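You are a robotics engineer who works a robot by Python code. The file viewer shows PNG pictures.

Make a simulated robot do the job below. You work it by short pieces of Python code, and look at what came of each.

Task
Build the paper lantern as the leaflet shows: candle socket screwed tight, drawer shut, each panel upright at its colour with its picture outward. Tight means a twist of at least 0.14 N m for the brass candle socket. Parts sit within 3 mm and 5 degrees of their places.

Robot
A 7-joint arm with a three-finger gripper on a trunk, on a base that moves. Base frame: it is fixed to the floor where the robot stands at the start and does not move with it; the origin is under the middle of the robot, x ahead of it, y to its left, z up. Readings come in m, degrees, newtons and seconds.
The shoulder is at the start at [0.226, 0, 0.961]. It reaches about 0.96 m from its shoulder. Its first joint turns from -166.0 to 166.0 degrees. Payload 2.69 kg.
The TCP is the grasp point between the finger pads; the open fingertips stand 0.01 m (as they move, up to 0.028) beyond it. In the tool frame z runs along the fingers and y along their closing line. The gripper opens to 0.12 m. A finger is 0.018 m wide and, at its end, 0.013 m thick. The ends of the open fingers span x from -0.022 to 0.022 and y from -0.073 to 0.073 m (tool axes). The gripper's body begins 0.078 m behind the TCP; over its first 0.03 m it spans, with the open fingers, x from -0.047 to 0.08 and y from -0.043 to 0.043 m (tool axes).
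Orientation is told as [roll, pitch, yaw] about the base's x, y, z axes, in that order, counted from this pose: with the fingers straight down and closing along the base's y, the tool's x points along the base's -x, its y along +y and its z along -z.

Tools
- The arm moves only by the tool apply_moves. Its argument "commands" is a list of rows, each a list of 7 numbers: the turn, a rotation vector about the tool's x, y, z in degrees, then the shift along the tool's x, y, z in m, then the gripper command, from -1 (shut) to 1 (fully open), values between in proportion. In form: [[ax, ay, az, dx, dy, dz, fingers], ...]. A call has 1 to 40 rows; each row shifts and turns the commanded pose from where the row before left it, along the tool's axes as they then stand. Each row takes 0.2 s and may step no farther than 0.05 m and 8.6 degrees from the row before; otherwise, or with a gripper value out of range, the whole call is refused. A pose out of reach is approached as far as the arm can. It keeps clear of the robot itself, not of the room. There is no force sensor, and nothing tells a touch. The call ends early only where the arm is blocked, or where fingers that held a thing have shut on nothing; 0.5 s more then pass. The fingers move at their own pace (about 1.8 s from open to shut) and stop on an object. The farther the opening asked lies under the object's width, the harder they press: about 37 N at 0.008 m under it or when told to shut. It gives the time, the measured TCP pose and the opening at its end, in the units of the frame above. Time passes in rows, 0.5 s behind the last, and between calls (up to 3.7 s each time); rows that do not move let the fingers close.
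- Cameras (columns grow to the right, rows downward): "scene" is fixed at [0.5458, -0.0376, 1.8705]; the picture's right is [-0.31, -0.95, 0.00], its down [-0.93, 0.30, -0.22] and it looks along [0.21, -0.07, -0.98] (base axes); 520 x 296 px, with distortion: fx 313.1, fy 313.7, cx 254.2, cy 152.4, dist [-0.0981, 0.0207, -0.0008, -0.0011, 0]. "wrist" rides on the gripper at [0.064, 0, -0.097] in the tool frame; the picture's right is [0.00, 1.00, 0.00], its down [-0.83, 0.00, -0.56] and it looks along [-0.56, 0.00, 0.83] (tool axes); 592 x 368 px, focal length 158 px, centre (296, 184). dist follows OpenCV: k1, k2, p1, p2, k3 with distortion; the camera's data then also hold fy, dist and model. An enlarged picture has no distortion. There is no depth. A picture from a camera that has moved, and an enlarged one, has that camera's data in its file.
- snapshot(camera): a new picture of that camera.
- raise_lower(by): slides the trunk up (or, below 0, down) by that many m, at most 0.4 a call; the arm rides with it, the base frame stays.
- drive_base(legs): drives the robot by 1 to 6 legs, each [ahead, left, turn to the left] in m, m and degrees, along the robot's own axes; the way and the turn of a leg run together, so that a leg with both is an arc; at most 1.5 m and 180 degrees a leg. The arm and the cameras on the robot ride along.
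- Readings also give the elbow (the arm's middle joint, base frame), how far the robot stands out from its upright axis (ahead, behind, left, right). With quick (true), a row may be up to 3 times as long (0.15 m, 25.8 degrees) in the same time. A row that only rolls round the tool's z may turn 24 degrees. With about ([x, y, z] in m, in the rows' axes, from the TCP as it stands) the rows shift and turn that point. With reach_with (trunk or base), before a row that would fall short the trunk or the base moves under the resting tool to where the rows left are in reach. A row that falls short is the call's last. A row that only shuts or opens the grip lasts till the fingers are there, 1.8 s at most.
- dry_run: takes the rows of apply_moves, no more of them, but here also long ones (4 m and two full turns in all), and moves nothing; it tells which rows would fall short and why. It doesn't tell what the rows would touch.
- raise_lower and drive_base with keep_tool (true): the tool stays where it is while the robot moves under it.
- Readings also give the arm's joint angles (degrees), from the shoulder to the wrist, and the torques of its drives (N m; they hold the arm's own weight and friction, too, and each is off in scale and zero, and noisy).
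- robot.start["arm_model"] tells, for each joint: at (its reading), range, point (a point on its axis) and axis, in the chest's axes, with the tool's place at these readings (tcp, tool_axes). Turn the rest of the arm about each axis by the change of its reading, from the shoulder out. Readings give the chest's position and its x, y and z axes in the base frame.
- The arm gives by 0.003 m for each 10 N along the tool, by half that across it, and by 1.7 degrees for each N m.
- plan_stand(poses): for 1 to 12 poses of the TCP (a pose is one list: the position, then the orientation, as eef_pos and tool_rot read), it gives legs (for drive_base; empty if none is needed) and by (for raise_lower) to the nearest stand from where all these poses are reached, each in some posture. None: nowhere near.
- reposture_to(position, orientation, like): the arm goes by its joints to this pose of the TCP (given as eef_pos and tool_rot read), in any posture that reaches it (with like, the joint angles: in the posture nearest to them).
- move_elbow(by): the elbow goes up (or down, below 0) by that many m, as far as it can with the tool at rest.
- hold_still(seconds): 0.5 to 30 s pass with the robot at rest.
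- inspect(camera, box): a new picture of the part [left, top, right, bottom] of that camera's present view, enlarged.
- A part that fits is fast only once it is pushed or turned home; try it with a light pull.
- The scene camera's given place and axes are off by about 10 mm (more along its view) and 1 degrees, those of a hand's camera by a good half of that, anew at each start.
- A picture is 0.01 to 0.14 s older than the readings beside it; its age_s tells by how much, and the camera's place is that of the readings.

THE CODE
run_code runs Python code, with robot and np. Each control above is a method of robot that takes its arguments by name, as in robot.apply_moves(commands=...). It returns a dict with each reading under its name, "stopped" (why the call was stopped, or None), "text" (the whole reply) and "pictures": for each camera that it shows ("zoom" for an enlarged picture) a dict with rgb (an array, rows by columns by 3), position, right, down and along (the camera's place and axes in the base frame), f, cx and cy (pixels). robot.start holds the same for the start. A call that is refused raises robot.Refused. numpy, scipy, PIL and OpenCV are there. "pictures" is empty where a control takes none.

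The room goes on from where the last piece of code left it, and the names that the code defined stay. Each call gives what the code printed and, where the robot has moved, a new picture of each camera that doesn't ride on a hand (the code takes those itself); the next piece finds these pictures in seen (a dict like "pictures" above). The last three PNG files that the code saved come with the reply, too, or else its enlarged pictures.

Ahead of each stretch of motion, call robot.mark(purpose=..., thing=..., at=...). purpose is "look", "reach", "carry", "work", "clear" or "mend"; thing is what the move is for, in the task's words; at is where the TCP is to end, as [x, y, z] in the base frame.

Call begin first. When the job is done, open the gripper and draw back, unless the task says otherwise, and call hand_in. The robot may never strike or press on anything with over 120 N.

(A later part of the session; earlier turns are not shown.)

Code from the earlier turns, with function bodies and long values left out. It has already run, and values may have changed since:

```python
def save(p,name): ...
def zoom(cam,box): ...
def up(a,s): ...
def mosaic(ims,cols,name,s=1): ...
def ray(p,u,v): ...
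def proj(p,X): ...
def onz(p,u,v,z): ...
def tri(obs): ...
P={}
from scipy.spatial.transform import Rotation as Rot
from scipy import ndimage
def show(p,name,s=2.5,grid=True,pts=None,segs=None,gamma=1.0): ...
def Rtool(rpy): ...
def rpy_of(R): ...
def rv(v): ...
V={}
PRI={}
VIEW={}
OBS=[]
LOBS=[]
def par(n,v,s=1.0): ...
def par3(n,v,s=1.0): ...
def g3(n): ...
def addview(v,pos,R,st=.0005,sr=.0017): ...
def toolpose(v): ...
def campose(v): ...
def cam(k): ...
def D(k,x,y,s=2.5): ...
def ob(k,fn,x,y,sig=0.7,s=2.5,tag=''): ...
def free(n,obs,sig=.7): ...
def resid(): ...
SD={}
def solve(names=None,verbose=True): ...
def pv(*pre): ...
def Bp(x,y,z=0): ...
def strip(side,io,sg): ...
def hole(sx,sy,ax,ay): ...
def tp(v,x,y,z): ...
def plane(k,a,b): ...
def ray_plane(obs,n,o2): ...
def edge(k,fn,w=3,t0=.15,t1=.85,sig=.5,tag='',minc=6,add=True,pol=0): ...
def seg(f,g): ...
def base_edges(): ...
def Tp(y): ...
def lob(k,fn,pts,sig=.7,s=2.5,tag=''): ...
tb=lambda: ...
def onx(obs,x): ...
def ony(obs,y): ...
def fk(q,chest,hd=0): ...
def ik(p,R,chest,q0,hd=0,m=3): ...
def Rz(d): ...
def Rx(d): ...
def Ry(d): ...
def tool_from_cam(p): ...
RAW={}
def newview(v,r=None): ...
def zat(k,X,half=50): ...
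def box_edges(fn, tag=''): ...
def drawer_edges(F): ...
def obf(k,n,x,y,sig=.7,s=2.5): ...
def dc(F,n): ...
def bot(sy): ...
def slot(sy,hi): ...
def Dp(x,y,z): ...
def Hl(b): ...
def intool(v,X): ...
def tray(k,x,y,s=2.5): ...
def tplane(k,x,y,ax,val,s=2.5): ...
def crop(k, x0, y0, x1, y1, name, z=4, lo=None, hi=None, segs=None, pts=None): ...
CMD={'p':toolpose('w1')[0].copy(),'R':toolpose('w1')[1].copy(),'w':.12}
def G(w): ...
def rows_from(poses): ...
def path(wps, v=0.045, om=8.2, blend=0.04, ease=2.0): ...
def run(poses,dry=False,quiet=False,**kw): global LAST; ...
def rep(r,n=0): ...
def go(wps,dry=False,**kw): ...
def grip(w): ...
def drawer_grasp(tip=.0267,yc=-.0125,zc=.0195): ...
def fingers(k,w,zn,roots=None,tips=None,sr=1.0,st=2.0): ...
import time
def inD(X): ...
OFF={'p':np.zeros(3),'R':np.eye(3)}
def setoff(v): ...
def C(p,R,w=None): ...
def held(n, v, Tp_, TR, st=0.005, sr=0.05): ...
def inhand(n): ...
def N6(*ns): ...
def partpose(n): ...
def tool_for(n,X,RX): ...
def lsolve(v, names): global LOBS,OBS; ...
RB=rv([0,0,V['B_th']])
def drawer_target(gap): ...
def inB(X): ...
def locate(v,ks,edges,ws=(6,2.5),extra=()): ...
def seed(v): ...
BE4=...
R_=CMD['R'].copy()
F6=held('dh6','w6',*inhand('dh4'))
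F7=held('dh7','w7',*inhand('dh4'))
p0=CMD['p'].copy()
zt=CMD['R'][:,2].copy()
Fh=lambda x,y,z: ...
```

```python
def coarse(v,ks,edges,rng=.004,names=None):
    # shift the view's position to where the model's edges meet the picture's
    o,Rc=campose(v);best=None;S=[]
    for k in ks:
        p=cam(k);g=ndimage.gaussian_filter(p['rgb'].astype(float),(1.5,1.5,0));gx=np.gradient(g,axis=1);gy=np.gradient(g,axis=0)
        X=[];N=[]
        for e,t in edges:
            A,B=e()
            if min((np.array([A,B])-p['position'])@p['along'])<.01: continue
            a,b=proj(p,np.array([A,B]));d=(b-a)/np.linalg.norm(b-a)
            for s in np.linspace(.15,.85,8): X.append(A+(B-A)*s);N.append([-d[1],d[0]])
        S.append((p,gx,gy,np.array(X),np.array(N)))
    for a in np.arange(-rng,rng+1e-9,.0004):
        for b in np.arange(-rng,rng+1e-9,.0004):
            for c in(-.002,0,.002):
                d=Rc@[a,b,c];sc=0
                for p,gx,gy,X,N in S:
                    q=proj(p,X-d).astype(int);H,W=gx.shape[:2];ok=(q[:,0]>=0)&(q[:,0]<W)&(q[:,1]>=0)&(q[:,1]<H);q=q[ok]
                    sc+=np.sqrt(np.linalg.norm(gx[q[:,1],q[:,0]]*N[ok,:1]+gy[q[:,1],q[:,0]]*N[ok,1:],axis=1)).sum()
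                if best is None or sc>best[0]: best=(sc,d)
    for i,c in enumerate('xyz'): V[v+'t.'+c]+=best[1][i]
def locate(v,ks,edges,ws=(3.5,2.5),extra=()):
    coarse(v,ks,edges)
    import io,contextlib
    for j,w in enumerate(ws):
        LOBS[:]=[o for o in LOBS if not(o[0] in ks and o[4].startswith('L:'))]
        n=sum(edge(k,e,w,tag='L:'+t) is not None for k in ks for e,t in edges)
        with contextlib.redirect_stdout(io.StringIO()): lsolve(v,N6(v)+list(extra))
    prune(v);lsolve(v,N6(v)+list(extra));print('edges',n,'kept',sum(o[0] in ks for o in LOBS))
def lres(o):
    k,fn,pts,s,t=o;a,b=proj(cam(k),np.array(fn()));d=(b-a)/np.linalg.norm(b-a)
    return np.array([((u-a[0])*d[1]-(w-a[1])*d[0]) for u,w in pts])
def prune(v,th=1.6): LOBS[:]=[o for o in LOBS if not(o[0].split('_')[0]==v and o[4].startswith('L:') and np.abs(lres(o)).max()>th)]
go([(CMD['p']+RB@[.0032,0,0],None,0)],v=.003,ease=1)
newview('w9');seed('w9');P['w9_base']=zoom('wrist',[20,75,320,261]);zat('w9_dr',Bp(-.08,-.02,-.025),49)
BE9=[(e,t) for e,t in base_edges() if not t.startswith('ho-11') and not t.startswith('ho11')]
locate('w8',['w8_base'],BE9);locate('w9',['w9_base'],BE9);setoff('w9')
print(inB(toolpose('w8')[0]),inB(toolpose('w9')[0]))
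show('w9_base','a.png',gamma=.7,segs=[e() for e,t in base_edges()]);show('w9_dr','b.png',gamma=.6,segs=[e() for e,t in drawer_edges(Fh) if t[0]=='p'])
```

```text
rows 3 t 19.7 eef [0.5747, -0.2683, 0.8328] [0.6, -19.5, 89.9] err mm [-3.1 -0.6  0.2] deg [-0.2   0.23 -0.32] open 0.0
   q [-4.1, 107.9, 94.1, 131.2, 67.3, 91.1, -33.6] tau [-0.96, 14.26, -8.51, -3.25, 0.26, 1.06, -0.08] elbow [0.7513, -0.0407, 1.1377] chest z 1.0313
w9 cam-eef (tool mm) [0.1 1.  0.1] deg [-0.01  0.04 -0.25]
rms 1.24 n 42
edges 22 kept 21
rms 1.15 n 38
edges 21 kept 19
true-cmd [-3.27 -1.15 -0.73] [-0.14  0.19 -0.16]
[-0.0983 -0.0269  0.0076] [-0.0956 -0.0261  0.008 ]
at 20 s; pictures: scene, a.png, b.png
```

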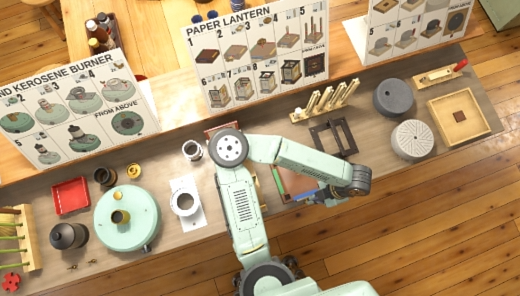

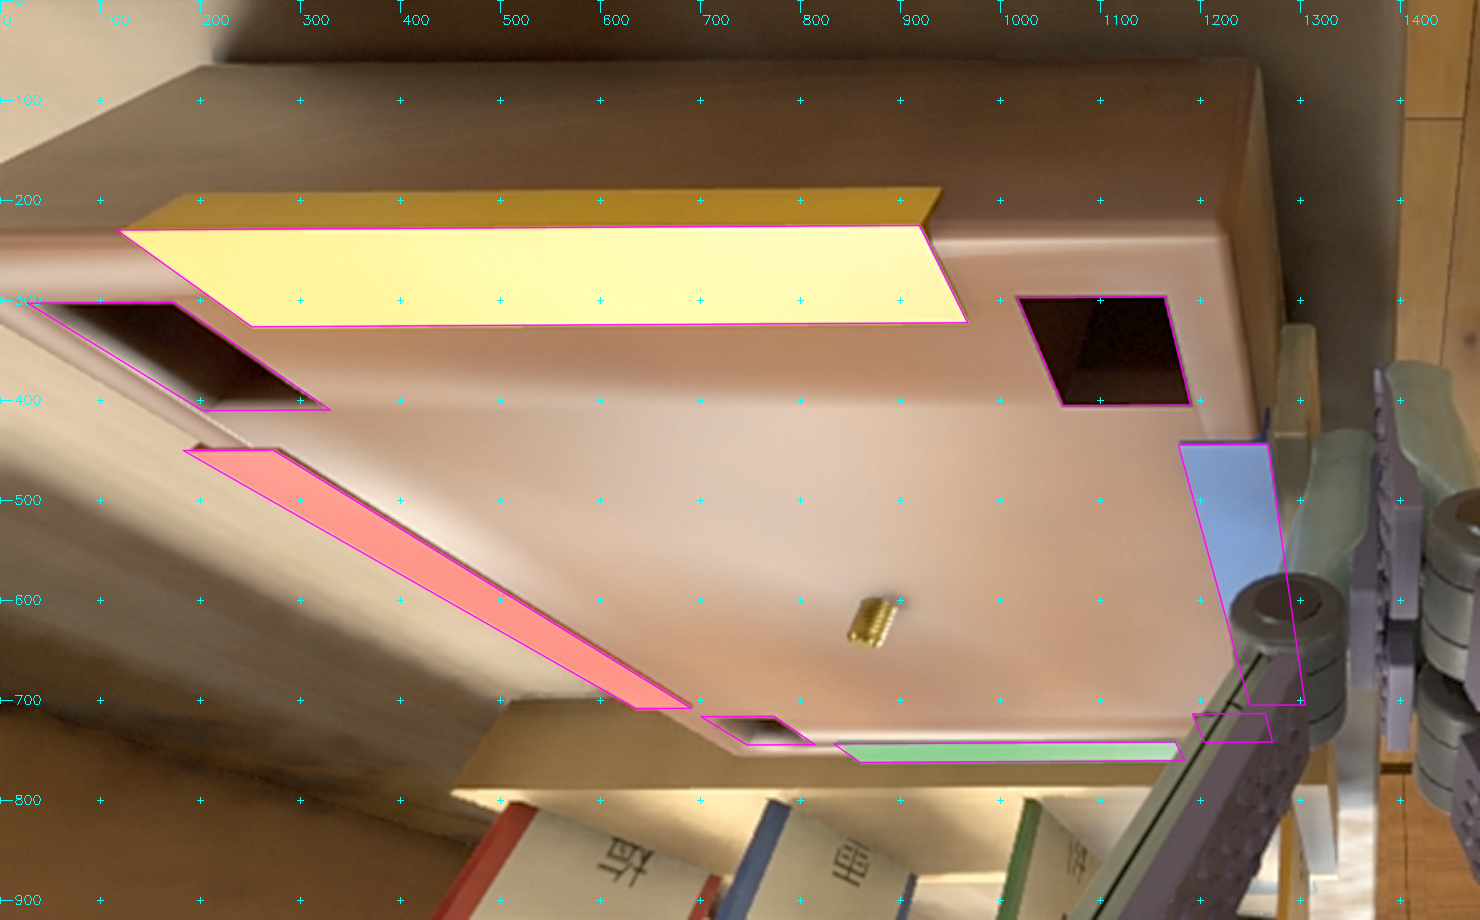

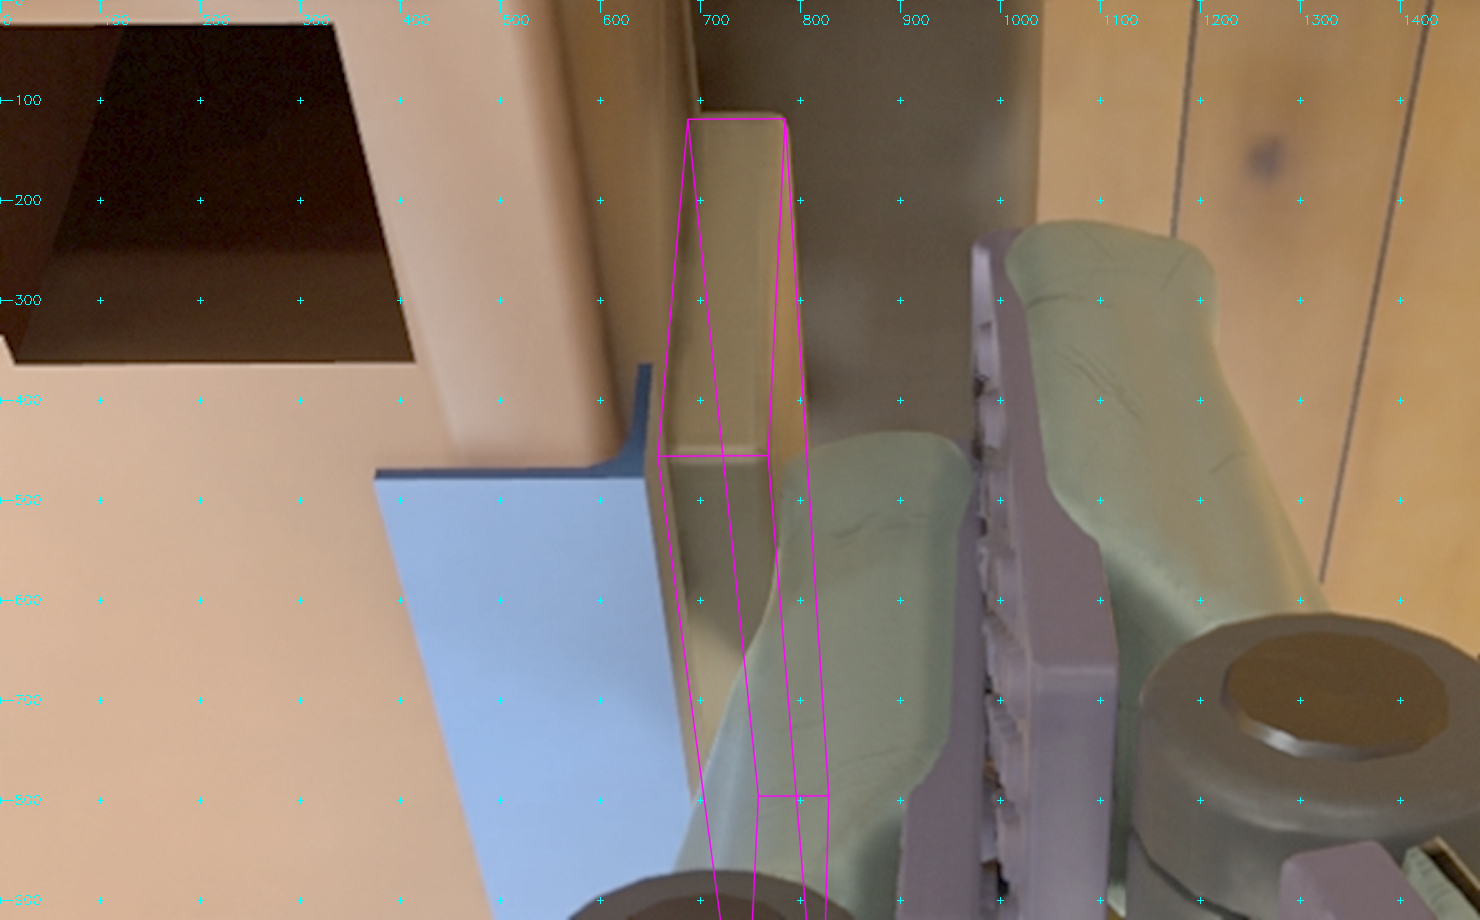

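```python
sk=g3('sock');print(sk)
p0=CMD['p'].copy();Rs=Rtool([0,0,90])
robot.mark(purpose='reach',thing='brass candle socket',at=[sk[0],sk[1],.83])
go([(p0+[-.015,0,.01],None,0),(p0+[-.015,0,.11],None,.044),([.62,-.17,1.01],Rs,.044),([sk[0]-.02,.08,1.01],Rs,.044),([sk[0],sk[1],.98],Rs,.044),([sk[0],sk[1],.858],Rs,.044)],blend=.05)
OFF['p']=np.zeros(3);OFF['R']=np.eye(3)
newview('w10');seed('w10');zat('w10_sock',sk-[0,0,.008],70)
zat('s10_base',Bp(-.01,0,0),52)
show('w10_full','a.png');show('w10_sock','b.png',gamma=.8,pts=[sk]);show('s10_base','c.png',segs=[e() for e,t in base_edges()])
```

```text
[0.8642 0.2999 0.8134]
rows 23 t 24.8 eef [0.8656, 0.2997, 0.8564] [0.1, 0.0, 89.8] err mm [ 1.4 -0.2 -1.6] deg [ 0.   0.1 -0.2] open 0.0436
   q [-79.1, 95.0, 86.1, 87.1, 85.2, 94.1, 81.9] tau [0.33, 20.98, -10.53, -0.74, -0.02, -0.03, -0.16] elbow [0.5056, 0.319, 1.0648] chest z 1.0296
w10 cam-eef (tool mm) [ 0.7  0.2 -0.2] deg [-0.03 -0.05 -0.3 ]
at 25 s; pictures: scene, a.png, b.png, c.png
```

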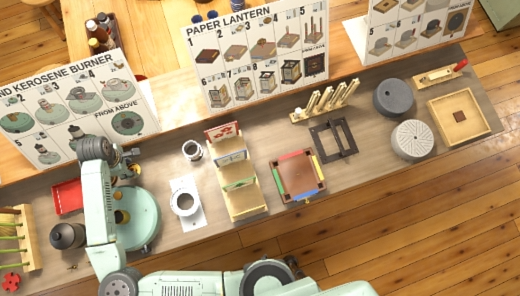

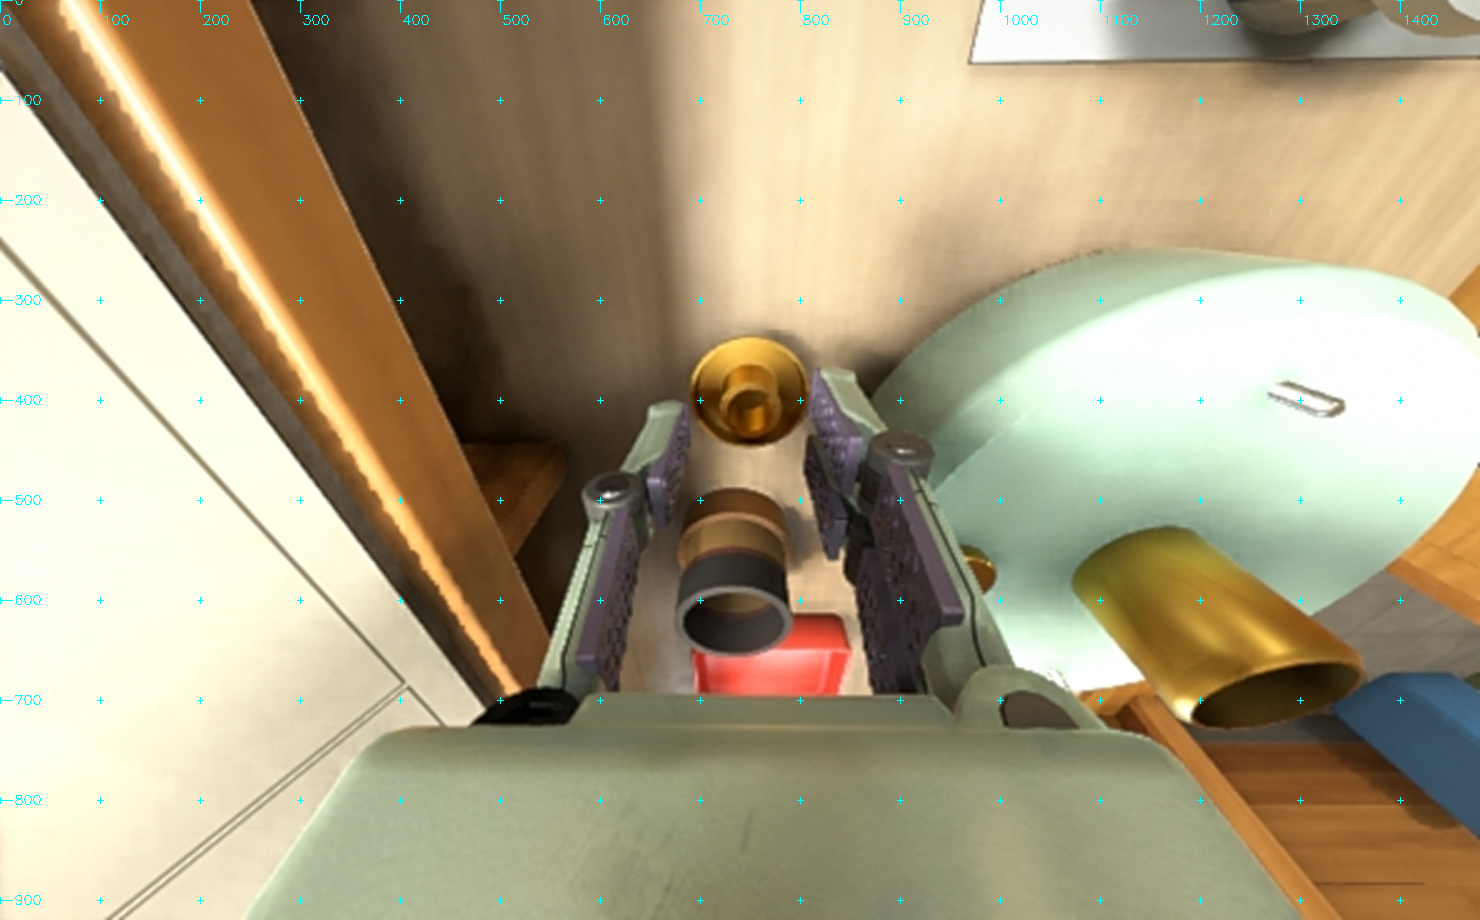

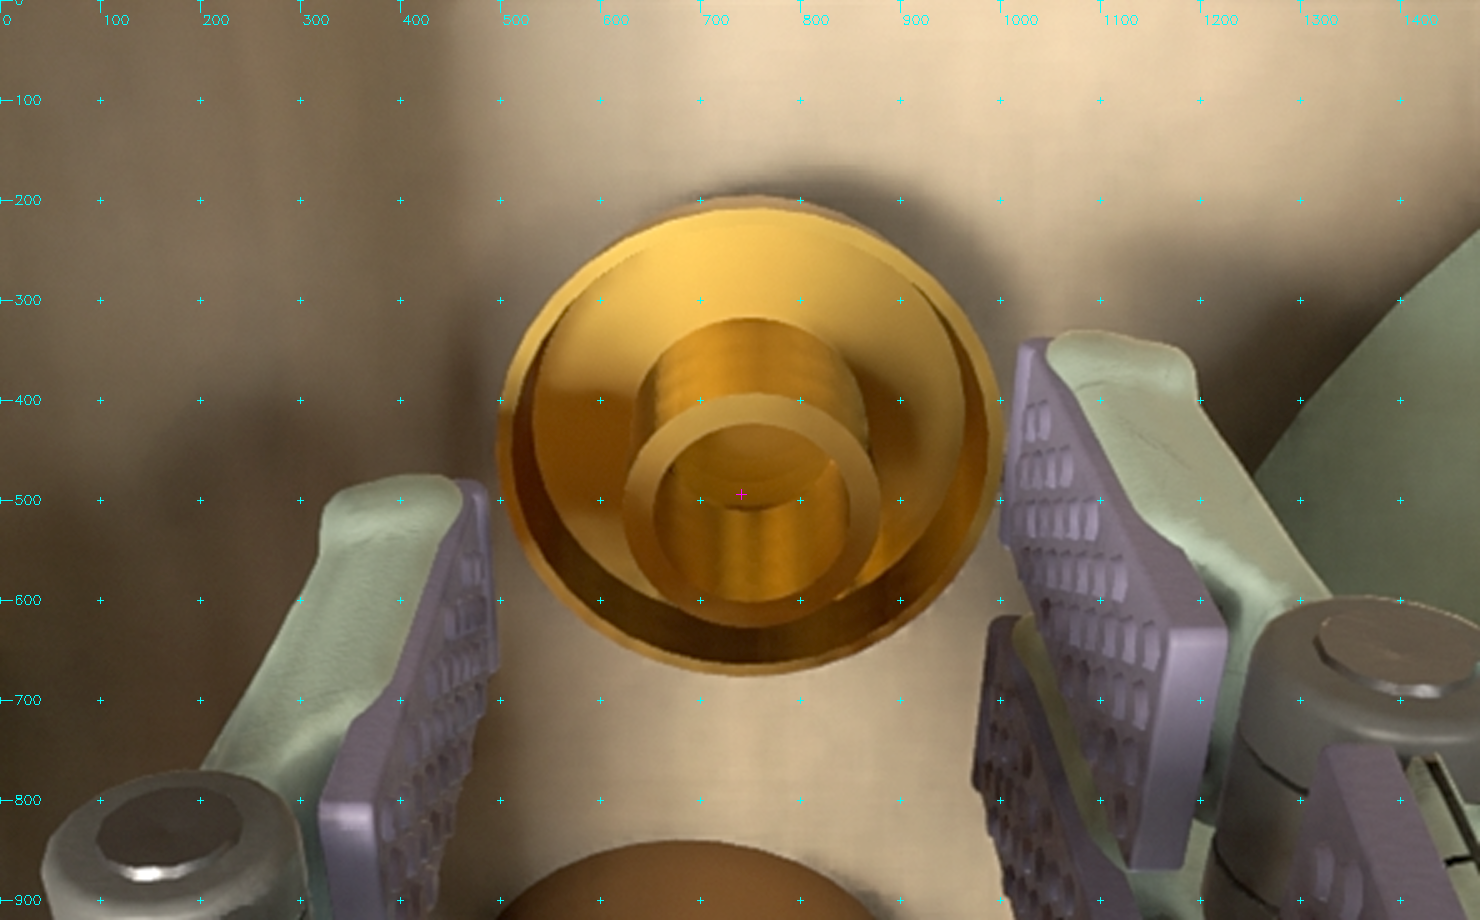

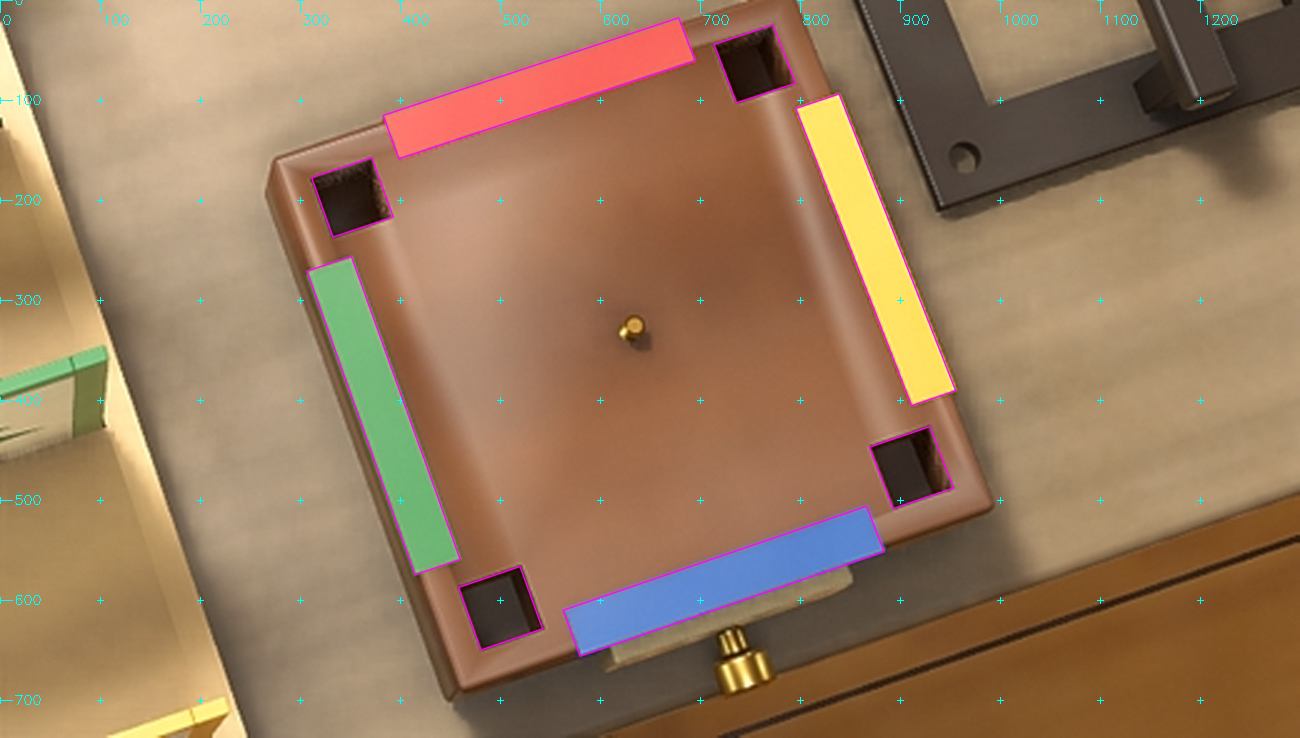

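```python
def val(a): return V[a] if isinstance(a,str) else a
def tang(F,r,z,ph,dl=.15):
    c,s=np.cos(ph),np.sin(ph)
    return lambda:(F(val(r)*(c+dl*s),val(r)*(s-dl*c),val(z)),F(val(r)*(c-dl*s),val(r)*(s+dl*c),val(z)))
def circ(F,r,z,n=36): return [(F(val(r)*np.cos(a),val(r)*np.sin(a),val(z)),F(val(r)*np.cos(a+2*np.pi/n),val(r)*np.sin(a+2*np.pi/n),val(z))) for a in np.arange(n)*2*np.pi/n]
def cob(k,F,r,z,pts,sig=.7,tag='circ'):
    ph=np.arange(360)*np.pi/180;Q=proj(cam(k),np.array([F(val(r)*np.cos(a),val(r)*np.sin(a),val(z)) for a in ph]))*2.5
    for q in pts: lob(k,tang(F,r,z,ph[np.argmin(np.linalg.norm(Q-q,axis=1))]),[q],sig,tag=tag)
par('K.x',sk[0]);par('K.y',sk[1]);par('K_z',.034,.01);par('K_ro',.0125,.005);par('K_ri',.0095,.005);par('K_R',.027,.005);par('K_dz',.021,.01);par('K_db',.011,.01);par('K_fl',.014,.01);par('K_cf',.014,.01)
def Kp(x,y,z): return np.array([V['K.x']+x,V['K.y']+y,V['T_z']+z])
for it in range(2):
    LOBS[:]=[o for o in LOBS if o[4]!='sockc']
    for k,r_,z_,pts in [('w10_sock','K_ro','K_z',[(623,511),(881,511),(753,393),(750,626)]),('w10_sock','K_ri','K_z',[(654,512),(851,512),(753,423),(750,602)]),
      ('w10_sock','K_R','K_dz',[(496,447),(752,208),(748,676),(925,613),(572,282)]),('w10_sock','K_R','K_db',[(752,195)]),('w10_sock','K_ro','K_fl',[(752,317)]),('w10_sock','K_ri','K_cf',[(750,509)]),
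      ('w1_sock','K_ro','K_z',[(659,497),(833,449),(706,524),(786,421)]),('w1_sock','K_R','K_dz',[(504,484),(853,367),(585,526),(765,319)]),('w1_sock','K_R','K_db',[(463,438),(706,286)]),
      ('s1_sock','K_ro','K_z',[(605,360),(712,355),(663,305),(655,410)]),('s1_sock','K_R','K_dz',[(569,372),(684,260),(672,474)])]:
        cob(k,Kp,r_,z_,pts,tag='sockc')
    lsolve(['w10','w1','s1'],[n for n in V if n.startswith('K')]+N6('w10'))
pv('K','w10t','w10r');setoff('w10');print(intool('w10',Kp(0,0,V['K_z'])))
def sock_segs(F): return circ(F,'K_ro','K_z')+circ(F,'K_ri','K_z')+circ(F,'K_R','K_dz')
show('w10_sock','a.png',gamma=.8,segs=sock_segs(Kp))
```

```text
rms 0.78 n 151
  badL w10_sock sockc [5.6]
rms 0.77 n 151
  badL w10_sock sockc [5.7]
K.x=0.8644(0.2)  K.y=0.3003(0.3)  K_z=0.0338(0.2)  K_ro=0.0125(0.1)  K_ri=0.0096(0.1)  K_R=0.0259(0.1)  K_dz=0.0219(0.2)  K_db=0.0137(0.3)  K_fl=0.0137(0.6)  K_cf=0.0130(0.5)
w10t.x=0.0001(0.2)  w10t.y=-0.0010(0.3)  w10t.z=0.0007(0.5)
w10r.x=-0.0005(1.7)  w10r.y=-0.0001(1.7)  w10r.z=0.0000(1.7)
true-cmd [ 1.33 -1.64 -0.82] [-0.    0.11 -0.05]
[-0.002   0.0011  0.0442]
at 25 s; pictures: a.png
```

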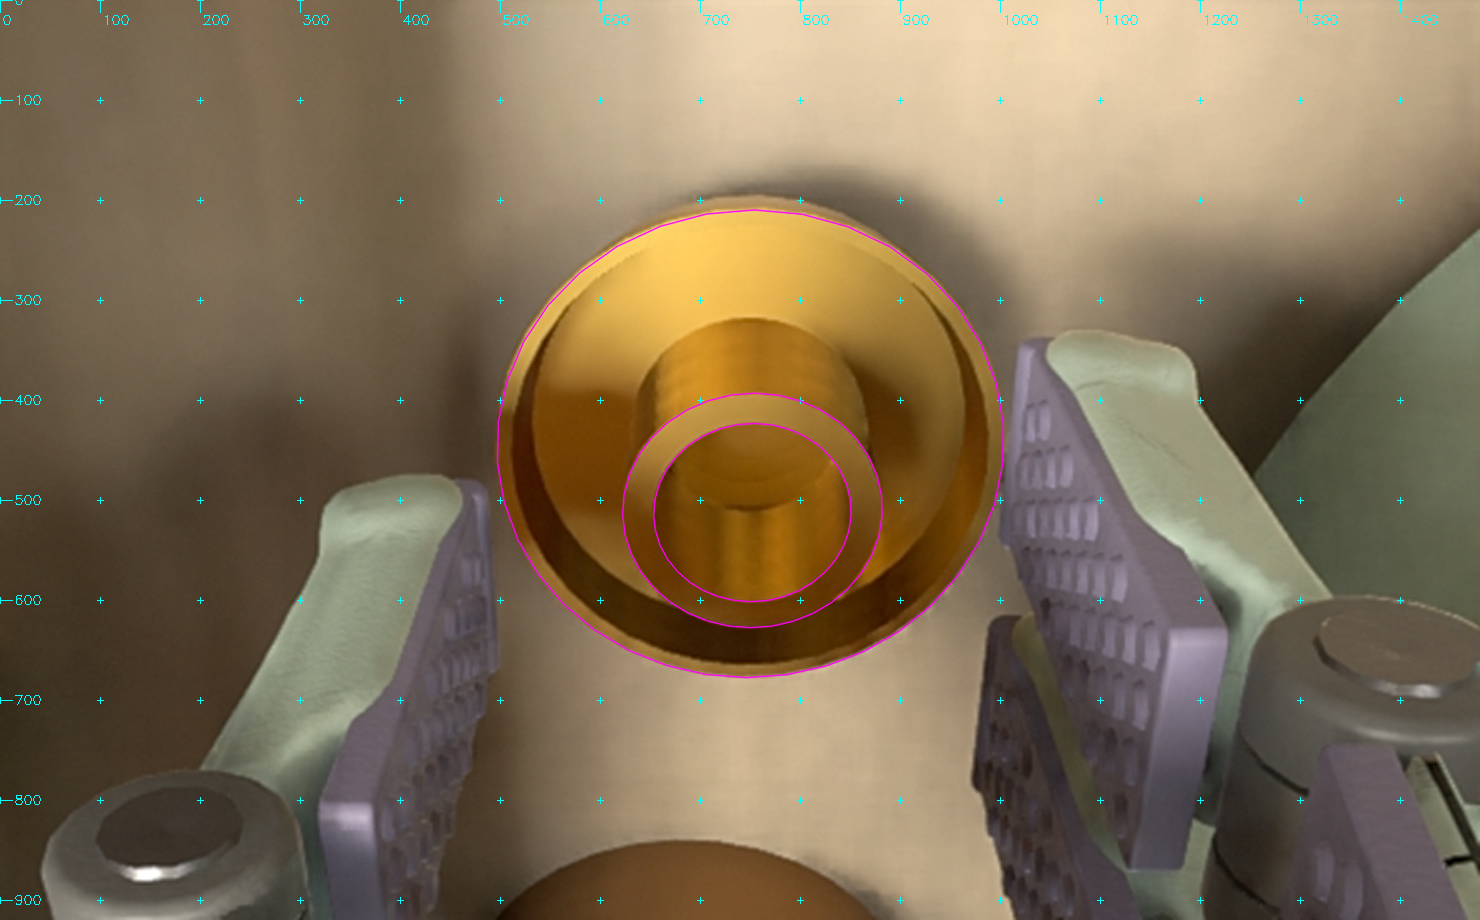

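```python
go([C(Kp(0,0,.0237+.028),Rs,.036)],v=.015,ease=1.5)
def cedges(F,r,z,phs): return [(tang(F,r,z,np.radians(a),.12),'c%s%d'%(r,a)) for a in phs]
def cfit(k,F,specs,names,ws=(5,2.5)):
    # radial edge search round circles; specs: (radius, height)
    for w in ws:
        LOBS[:]=[o for o in LOBS if not(o[0]==k and o[4]=='cf')]
        p=cam(k);g=ndimage.gaussian_filter(p['rgb'].astype(float),(.7,.7,0))
        for r_,z_,phs in specs:
            for a in np.radians(phs):
                fn=tang(F,r_,z_,a);A,B=proj(p,np.array(fn()));d=(B-A)/np.linalg.norm(B-A);n=np.array([-d[1],d[0]]);c=(A+B)/2
                ss=np.arange(-w-.5,w+.51,.25);Q=c+ss[None,:,None]*n+np.array([-2,-1,0,1,2])[:,None,None]*d-.5
                I=np.stack([ndimage.map_coordinates(g[...,ch],[Q[...,1],Q[...,0]],order=1) for ch in range(3)],-1).mean(0)
                gg=ndimage.gaussian_filter1d(np.linalg.norm(I[4:]-I[:-4],axis=1),1.5);j=gg.argmax()
                if 0<j<len(gg)-1 and gg[j]>8: LOBS.append((k,fn,[tuple(c+n*ss[2+j])],.6,'cf'))
        import io,contextlib
        with contextlib.redirect_stdout(io.StringIO()): lsolve(k.split('_')[0],names)
    LOBS[:]=[o for o in LOBS if not(o[0]==k and o[4]=='cf' and abs(lres(o)[0])>1)]
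    lsolve(k.split('_')[0],names);print('circle pts',sum(o[0]==k and o[4]=='cf' for o in LOBS))
newview('w11');seed('w11');zat('w11_sock',Kp(0,0,.028),60)
A15=np.arange(0,360,15)
cfit('w11_sock',Kp,[('K_ro','K_z',A15),('K_ri','K_z',A15),('K_R','K_dz',A15)],N6('w11'))
setoff('w11');print(intool('w11',Kp(0,0,V['K_z'])))
show('w11_sock','a.png',gamma=.8,segs=sock_segs(Kp))
```

```text
rows 4 t 26.1 eef [0.8642, 0.3005, 0.8313] [0.1, 0.0, 89.8] err mm [ 1.1 -1.4 -0.4] deg [-0.    0.21 -0.25] open 0.0355
   q [-79.6, 93.2, 88.0, 87.9, 86.9, 92.2, 81.9] tau [0.88, 21.87, -10.93, -0.27, -0.08, 0.06, -0.09] elbow [0.5039, 0.3146, 1.05] chest z 1.0296
w11 cam-eef (tool mm) [-0.2  0.6  0.6] deg [-0.02 -0.1  -0.29]
rms 0.41 n 53
circle pts 53
true-cmd [ 0.57 -2.23 -0.27] [ 0.15  0.22 -0.11]
[-0.0005 -0.0008  0.0185]
at 26 s; pictures: scene, a.png
```

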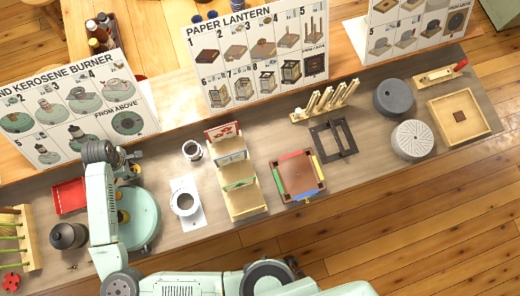

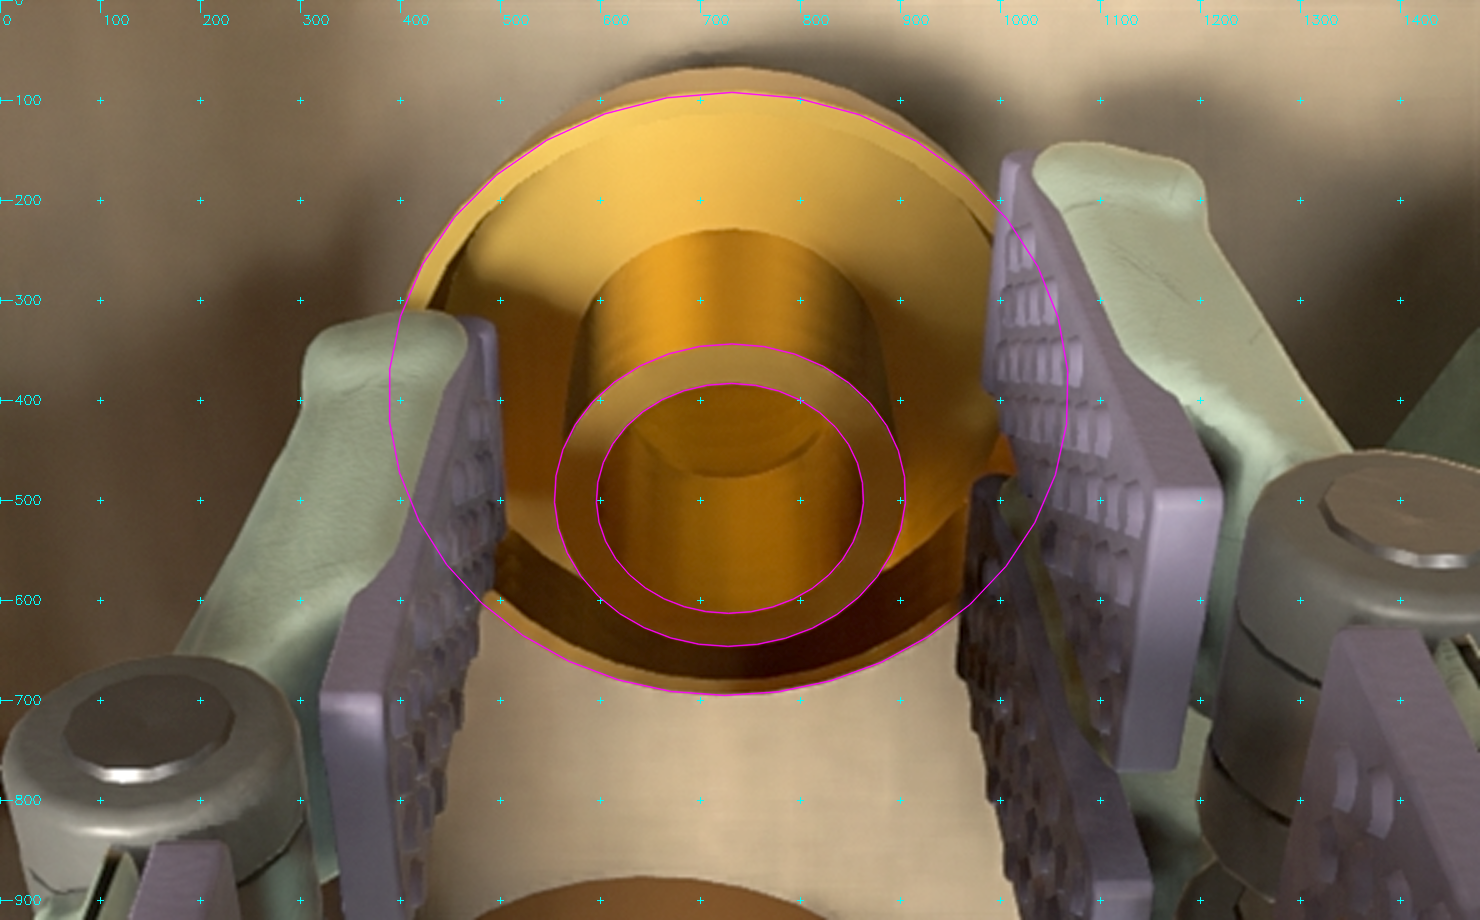

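```python
grip(.020)
newview('w12');seed('w12');zat('w12_sock',Kp(0,0,.028),60)
def sock_in_hand(v,k,t0,R0=None):
    F=held('k'+v,v,t0,np.diag([1.,-1,-1]) if R0 is None else R0,.003,[.02,.02,.001])
    cfit(k,F,[('K_ro','K_z',A15),('K_ri','K_z',A15),('K_R','K_dz',A15),('K_ro','K_fl',np.arange(-45,46,15)),('K_ri','K_cf',np.arange(135,226,15)),('K_R','K_db',np.arange(-20,21,10))],N6('k'+v),ws=(4,2))
    t,S=inhand('k'+v);print('hub bottom in tool',(t*1000).round(2),'axis',S[:,2].round(4));return F
Fk=sock_in_hand('w12','w12_sock',[-.0003,.0003,.0523])
show('w12_sock','a.png',gamma=.8,segs=sock_segs(Fk))
```

```text
rows 1 t 27.1 eef [0.8641, 0.3006, 0.8314] [0.1, 0.0, 89.9] err mm [ 1.  -1.3 -0.3] deg [-0.    0.21 -0.15] open 0.0244
   q [-79.6, 93.2, 88.0, 87.9, 86.9, 92.2, 81.9] tau [0.54, 21.08, -10.85, -0.82, -0.04, 0.08, -0.04] elbow [0.5039, 0.3146, 1.05] chest z 1.0296
w12 cam-eef (tool mm) [-0.2  0.5  0.6] deg [-0.03 -0.1  -0.2 ]
rms 0.62 n 57
circle pts 57
hub bottom in tool [-0.34 -0.08 52.43] axis [-0.0018  0.0108 -0.9999]
at 27 s; pictures: scene, a.png
```

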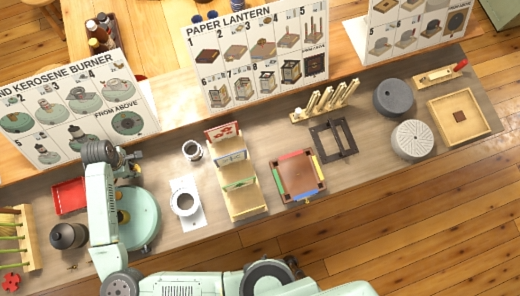

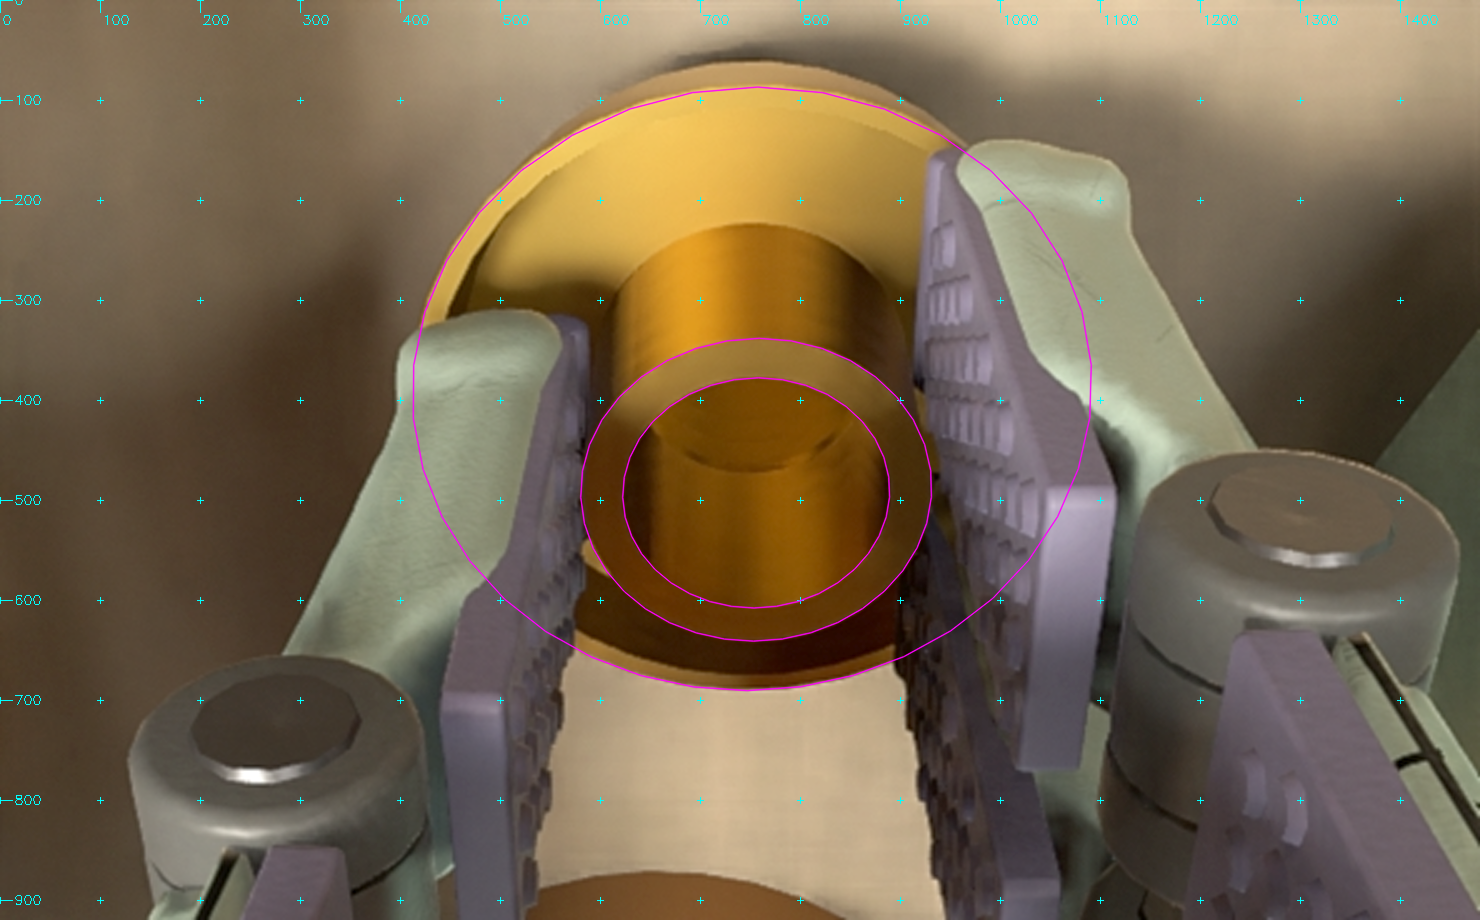

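```python
p0=CMD['p'].copy();st=Bp(0,0,0);Ra=Rtool([0,0,238])
robot.mark(purpose='carry',thing='brass candle socket',at=(st+[0,0,.0615]).tolist())
go([(p0+[0,0,.09],None,None),([.82,.16,1.025],Rtool([0,0,130]),None),([st[0],st[1]+.03,1.03],Rtool([0,0,220]),None),(st+[0,0,.125],Ra,None),(st+[0,0,.074],Ra,None)],blend=.04)
OFF['p']=np.zeros(3);OFF['R']=np.eye(3)
newview('w13');seed('w13');zat('w13_base',Bp(0.005,0.01,0),190);zat('w13_sock',toolpose('w13')[0]-[0,0,.024],60)
BE=base_edges()
locate('w13',['w13_base'],BE);setoff('w13')
Fk=sock_in_hand('w13','w13_sock',*inhand('kw12'));print(inB(Fk(0,0,0))*1000)
show('w13_base','a.png',gamma=.8,segs=sock_segs(Fk)+[e() for e,t in BE])
```

```text
rows 24 t 32.4 eef [0.6681, -0.2414, 0.8975] [0.0, -0.1, -122.0] err mm [-1.8  0.5 -0.3] deg [-0.08  0.05  0.  ] open 0.0244
   q [-31.4, 108.3, 79.3, 132.6, 69.4, 85.1, -160.0] tau [0.79, 13.22, -9.24, -3.49, -0.08, 0.03, -0.14] elbow [0.7107, 0.1182, 1.1496] chest z 1.0297
w13 cam-eef (tool mm) [-0.6  1.4  1.9] deg [-0.   -0.05 -0.34]
rms 0.56 n 50
edges 27 kept 25
true-cmd [ 0.27  0.58 -1.74] [-0.08  0.01  0.11]
rms 0.54 n 98
circle pts 48
hub bottom in tool [-0.01 -0.29 52.28] axis [-0.0047  0.0175 -0.9998]
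[ 0.0103  0.6571 19.9798]
at 32 s; pictures: scene, a.png
```

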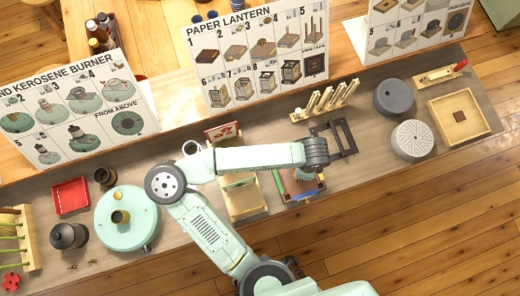

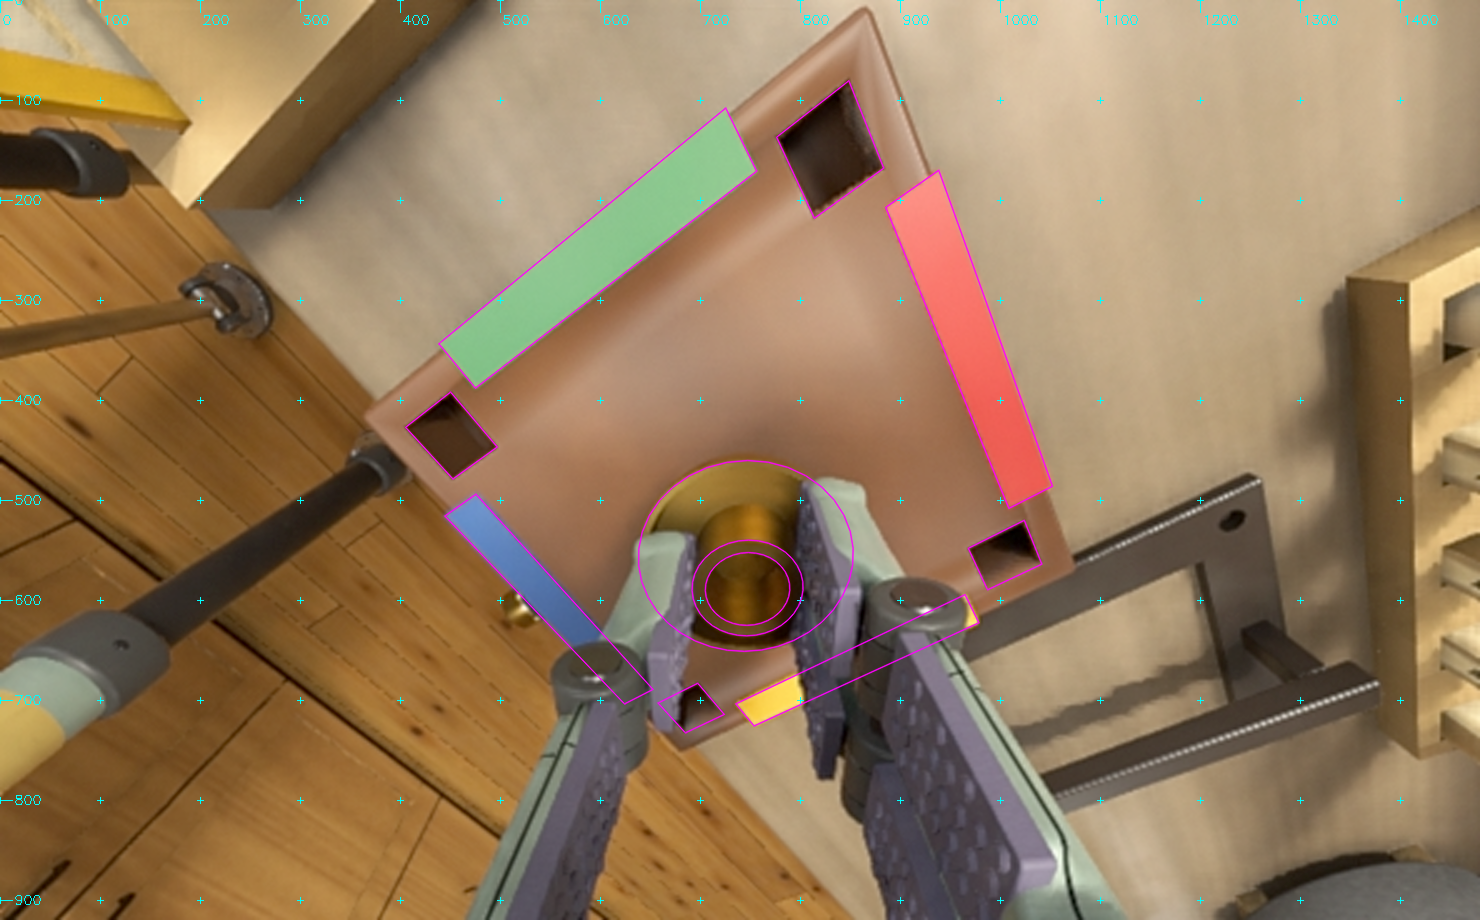

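```python
class TD(dict):
    log=None
    def __getitem__(s,k):
        TD.log.add(k);return dict.__getitem__(s,k)
par('wf',0,.004);par('wk',0,.002)
def one(o,Cc):
    k=o[0];v=k.split('_')[0]
    if v not in Cc: Cc[v]=campose(v)
    O,R=Cc[v];p=P[k];f=p['f']*((1+V['wf']) if v[0]=='w' else 1)
    if len(o)==6:
        d=(o[1]()-O)@R;return [(p['cx']+f*d[0]/d[2]-o[2])/o[4],(p['cy']+f*d[1]/d[2]-o[3])/o[4]]
    A,B=o[1]();a=(A-O)@R;b=(B-O)@R
    ax,ay,bx,by=p['cx']+f*a[0]/a[2],p['cy']+f*a[1]/a[2],p['cx']+f*b[0]/b[2],p['cy']+f*b[1]/b[2];dx=bx-ax;dy=by-ay;L=(dx*dx+dy*dy)**.5*o[3]
    return [((u-ax)*dy-(w-ay)*dx)/L for u,w in o[2]]
def cam(k):
    p=dict(P[k]);o,R=campose(k.split('_')[0]);p.update(position=o,right=R[:,0],down=R[:,1],along=R[:,2])
    if k[0]=='w': p['f']=p['f']*(1+V['wf'])
    return p
def solve(names=None,verbose=True,its=6):
    global V
    names=list(V) if names is None else list(names);AO=OBS+LOBS
    V0=V;V=TD(V0);dep={n:[] for n in names};idx=[];n_=0
    try:
        for i,o in enumerate(AO):
            TD.log=set();m=len(one(o,{}));idx.append(slice(n_,n_+m));n_+=m
            for k in TD.log:
                if k in dep: dep[k].append(i)
    finally: V=V0
    mu=np.array([PRI[n][0] for n in names]);sg=np.array([PRI[n][1] for n in names])
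    def allr():
        Cc={};return np.array([x for o in AO for x in one(o,Cc)])
    for it in range(its):
        r=allr()
        if it in(0,1,3):
            J=np.zeros((n_,len(names)))
            for j,n in enumerate(names):
                x=V[n];V[n]=x+1e-6;Cc={}
                for i in dep[n]: J[idx[i],j]=(np.array(one(AO[i],Cc))-r[idx[i]])/1e-6
                V[n]=x
        x=np.array([V[n] for n in names]);dx=np.zeros(len(x))
        for _ in range(4):
            w=1/np.sqrt(1+(r+J@dx)**2/4);H=J.T@(J*w[:,None])+np.diag(1/sg**2);dx=-np.linalg.solve(H,J.T@(w*r)+(x-mu)/sg**2)
        for n,xx in zip(names,x+dx): V[n]=float(xx)
    for n,c in zip(names,np.sqrt(np.abs(np.diag(np.linalg.inv(H))))): SD[n]=c
    r=allr()
    if verbose and len(r):
        print('rms',np.sqrt((r**2).mean()).round(2),'n',len(r))
        for o,s in zip(AO,idx):
            if np.abs(r[s]).max()>3.5: print('  bad',o[0],o[-1],r[s].round(1))
t0=time.time();solve();print(time.time()-t0);pv('wf','wmt','wmr','B','T','K','stud','F')
print(inB(Fk(0,0,0))*1000,inhand('kw13')[0]*1000,inhand('kw13')[1][:,2],inhand('kw12')[0]*1000,inhand('kw12')[1][:,2]);setoff('w13');print(inB(g3('stud')))
for v in RAW:
    p,R=toolpose(v);e,Re,a,b,_=RAW[v];print(v,((e-p)@R*1000).round(1),((a-p)@R*1000).round(1),np.degrees(Rot.from_matrix(R.T@Re).as_rotvec()).round(2),np.degrees(Rot.from_matrix(R.T@b).as_rotvec()).round(2))
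```

```text
rms 0.68 n 939
  bad w1_base ho-1-1(1, -1)(-1, -1) [-2.7 -3.8]
  bad w10_sock sockc [5.6]
1.3253498077392578
wf=-0.0015(1.4)
wmt.x=0.0711(0.3)  wmt.y=-0.0028(0.1)  wmt.z=-0.1022(0.5)
wmr.x=0.0044(0.7)  wmr.y=0.0027(0.8)  wmr.z=-0.0024(0.9)
B.x=0.6692(0.2)  B.y=-0.2421(0.3)  B.z=0.8246(0.5)  B_th=0.0089(0.9)  B_hp=0.0600(0.1)  B_hs=0.0089(0.0)  B_sl=0.0442(0.1)  B_si=0.0660(0.1)  B_so=0.0790(0.1)  B_sz=0.0009(0.0)  B_half=0.0779(0.1)  B_H=0.0440(20.0)
T_z=0.7797(0.6)  T_x=0.5561(4.7)  T_th=0.0098(8.0)
K.x=0.8644(0.5)  K.y=0.3010(0.6)  K_z=0.0332(0.6)  K_ro=0.0126(0.1)  K_ri=0.0096(0.0)  K_R=0.0260(0.1)  K_dz=0.0211(0.6)  K_db=0.0131(0.6)  K_fl=0.0132(0.6)  K_cf=0.0126(0.6)
stud.x=0.6692(0.5)  stud.y=-0.2422(0.4)  stud.z=0.8337(0.9)
F_tip=0.0100(0.4)  F_hw=0.0087(0.1)  F_xc=0.0130(0.1)  F_yo=0.0019(0.2)  F_yt=0.0002(0.2)  F_L=0.0464(0.3)  F_hwt=0.0094(0.1)  F_z2=0.0279(0.5)
[-0.0224  0.4022 20.1649] [ 0.125  -0.2108 51.52  ] [-0.003   0.0156 -0.9999] [-0.1389 -0.0353 51.6227] [-0.0011  0.0095 -1.    ]
true-cmd [-0.57  0.09 -1.52] [-0.08  0.03  0.11]
[-0.     -0.0001  0.0091]
w1 [ 0.2 -0.2 -0.2] [-0.7 -0.2  0.2] [-0.04 -0.05  0.07] [-0.12  0.03 -0.14]
w2 [0.7 0.4 0.3] [-0.6 -0.8  1.5] [-0.01  0.03  0.21] [-0.05 -0.01 -0.17]
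w3 [-0.1 -0.6 -0.5] [0.1 0.6 0.5] [0.02 0.03 0.05] [-0.02 -0.03 -0.05]
w4 [-0.5  0.2 -1.2] [ 0.8 -0.4  0.2] [ 0.13 -0.1   0.14] [ 0.02 -0.04 -0.12]
w5 [ 0.2 -0.2 -0.3] [-0.4  0.2 -0.5] [0.05 0.09 0.13] [ 0.04  0.01 -0.18]
w6 [-1.1  0.2 -0.6] [-0.2  0.3  0.6] [ 0.06 -0.04  0.09] [ 0.05  0.07 -0.14]
w7 [-0.3  0.1 -0.4] [ 0.7 -0.4 -0.6] [-0.04  0.02  0.19] [-0.04 -0.03 -0.12]
w8 [-0.2  0.3 -0.3] [0.4 0.5 0.5] [-0.05 -0.01  0.16] [ 0.04  0.02 -0.09]
w9 [-0.4 -0.9 -0.4] [-0.3  0.1 -0.3] [0.01 0.03 0.16] [-0.    0.07 -0.09]
w10 [-0.6  0.   0.7] [0.1 0.2 0.5] [0.   0.01 0.15] [-0.03 -0.04 -0.15]
w11 [ 0.  -0.5 -0. ] [-0.1  0.1  0.5] [0.01 0.07 0.15] [-0.02 -0.04 -0.15]
w12 [ 0.1 -0.3 -0.3] [-0.1  0.3  0.3] [0.02 0.05 0.1 ] [-0.02 -0.05 -0.1 ]
w13 [-0.3 -1.3 -1.2] [-0.9  0.1  0.8] [ 0.02 -0.01  0.11] [ 0.01 -0.06 -0.23]
at 32 s; pictures: none, as the robot has not moved
```

```python
LOBS[:]=[o for o in LOBS if not(o[0]=='w10_sock' and abs(lres(o)[0])>3)]
NV=[13]
def look_base(X=None,half=190,edges=None):
    NV[0]+=1;v='w%d'%NV[0]
    import io,contextlib
    with contextlib.redirect_stdout(io.StringIO()): newview(v)
    seed(v);p,R=VIEW[v]
    if np.linalg.norm(g3(v+'t'))>.0025:
        for c in'xyz': V[v+'t.'+c]*=.3
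    for c in'xyz': V[v+'r.'+c]=0.
    zat(v+'_base',(Bp(0,0,0)+R[:,0]*.012) if X is None else X,half)
    locate(v,[v+'_base'],BE if edges is None else edges);setoff(v);return v
def sock_state(v):
    F=held('k'+v,v,*inhand('kw13'));print('hub in base mm',(inB(F(0,0,0))*1000).round(2),'cmd',(inB(CMD['p']+CMD['R']@inhand('kw13')[0])*1000).round(2));return F
go([(CMD['p']+[0,-.0004,-.013],None,None)],v=.005,ease=1)
v=look_base();Fk=sock_state(v);zat(v+'_sock',toolpose(v)[0]-[0,0,.024],60);show(v+'_sock','a.png',gamma=.7,segs=sock_segs(Fk))
```

```text
rows 4 t 33.4 eef [0.6675, -0.2432, 0.8849] [0.0, -0.1, -122.0] err mm [-2.4 -0.9  0.1] deg [-0.08  0.05  0.  ] open 0.0244
   q [-30.9, 107.9, 81.1, 133.1, 71.0, 84.0, -160.5] tau [1.38, 12.78, -8.35, -3.03, 0.04, -0.09, -0.1] elbow [0.7161, 0.1169, 1.1455] chest z 1.0297
rms 0.5 n 52
edges 27 kept 26
true-cmd [-0.8  -0.55  0.31] [-0.1   0.06  0.09]
hub in base mm [-0.29 -0.65  8.99] cmd [ 0.57 -0.02  8.68]
at 33 s; pictures: scene, a.png
```

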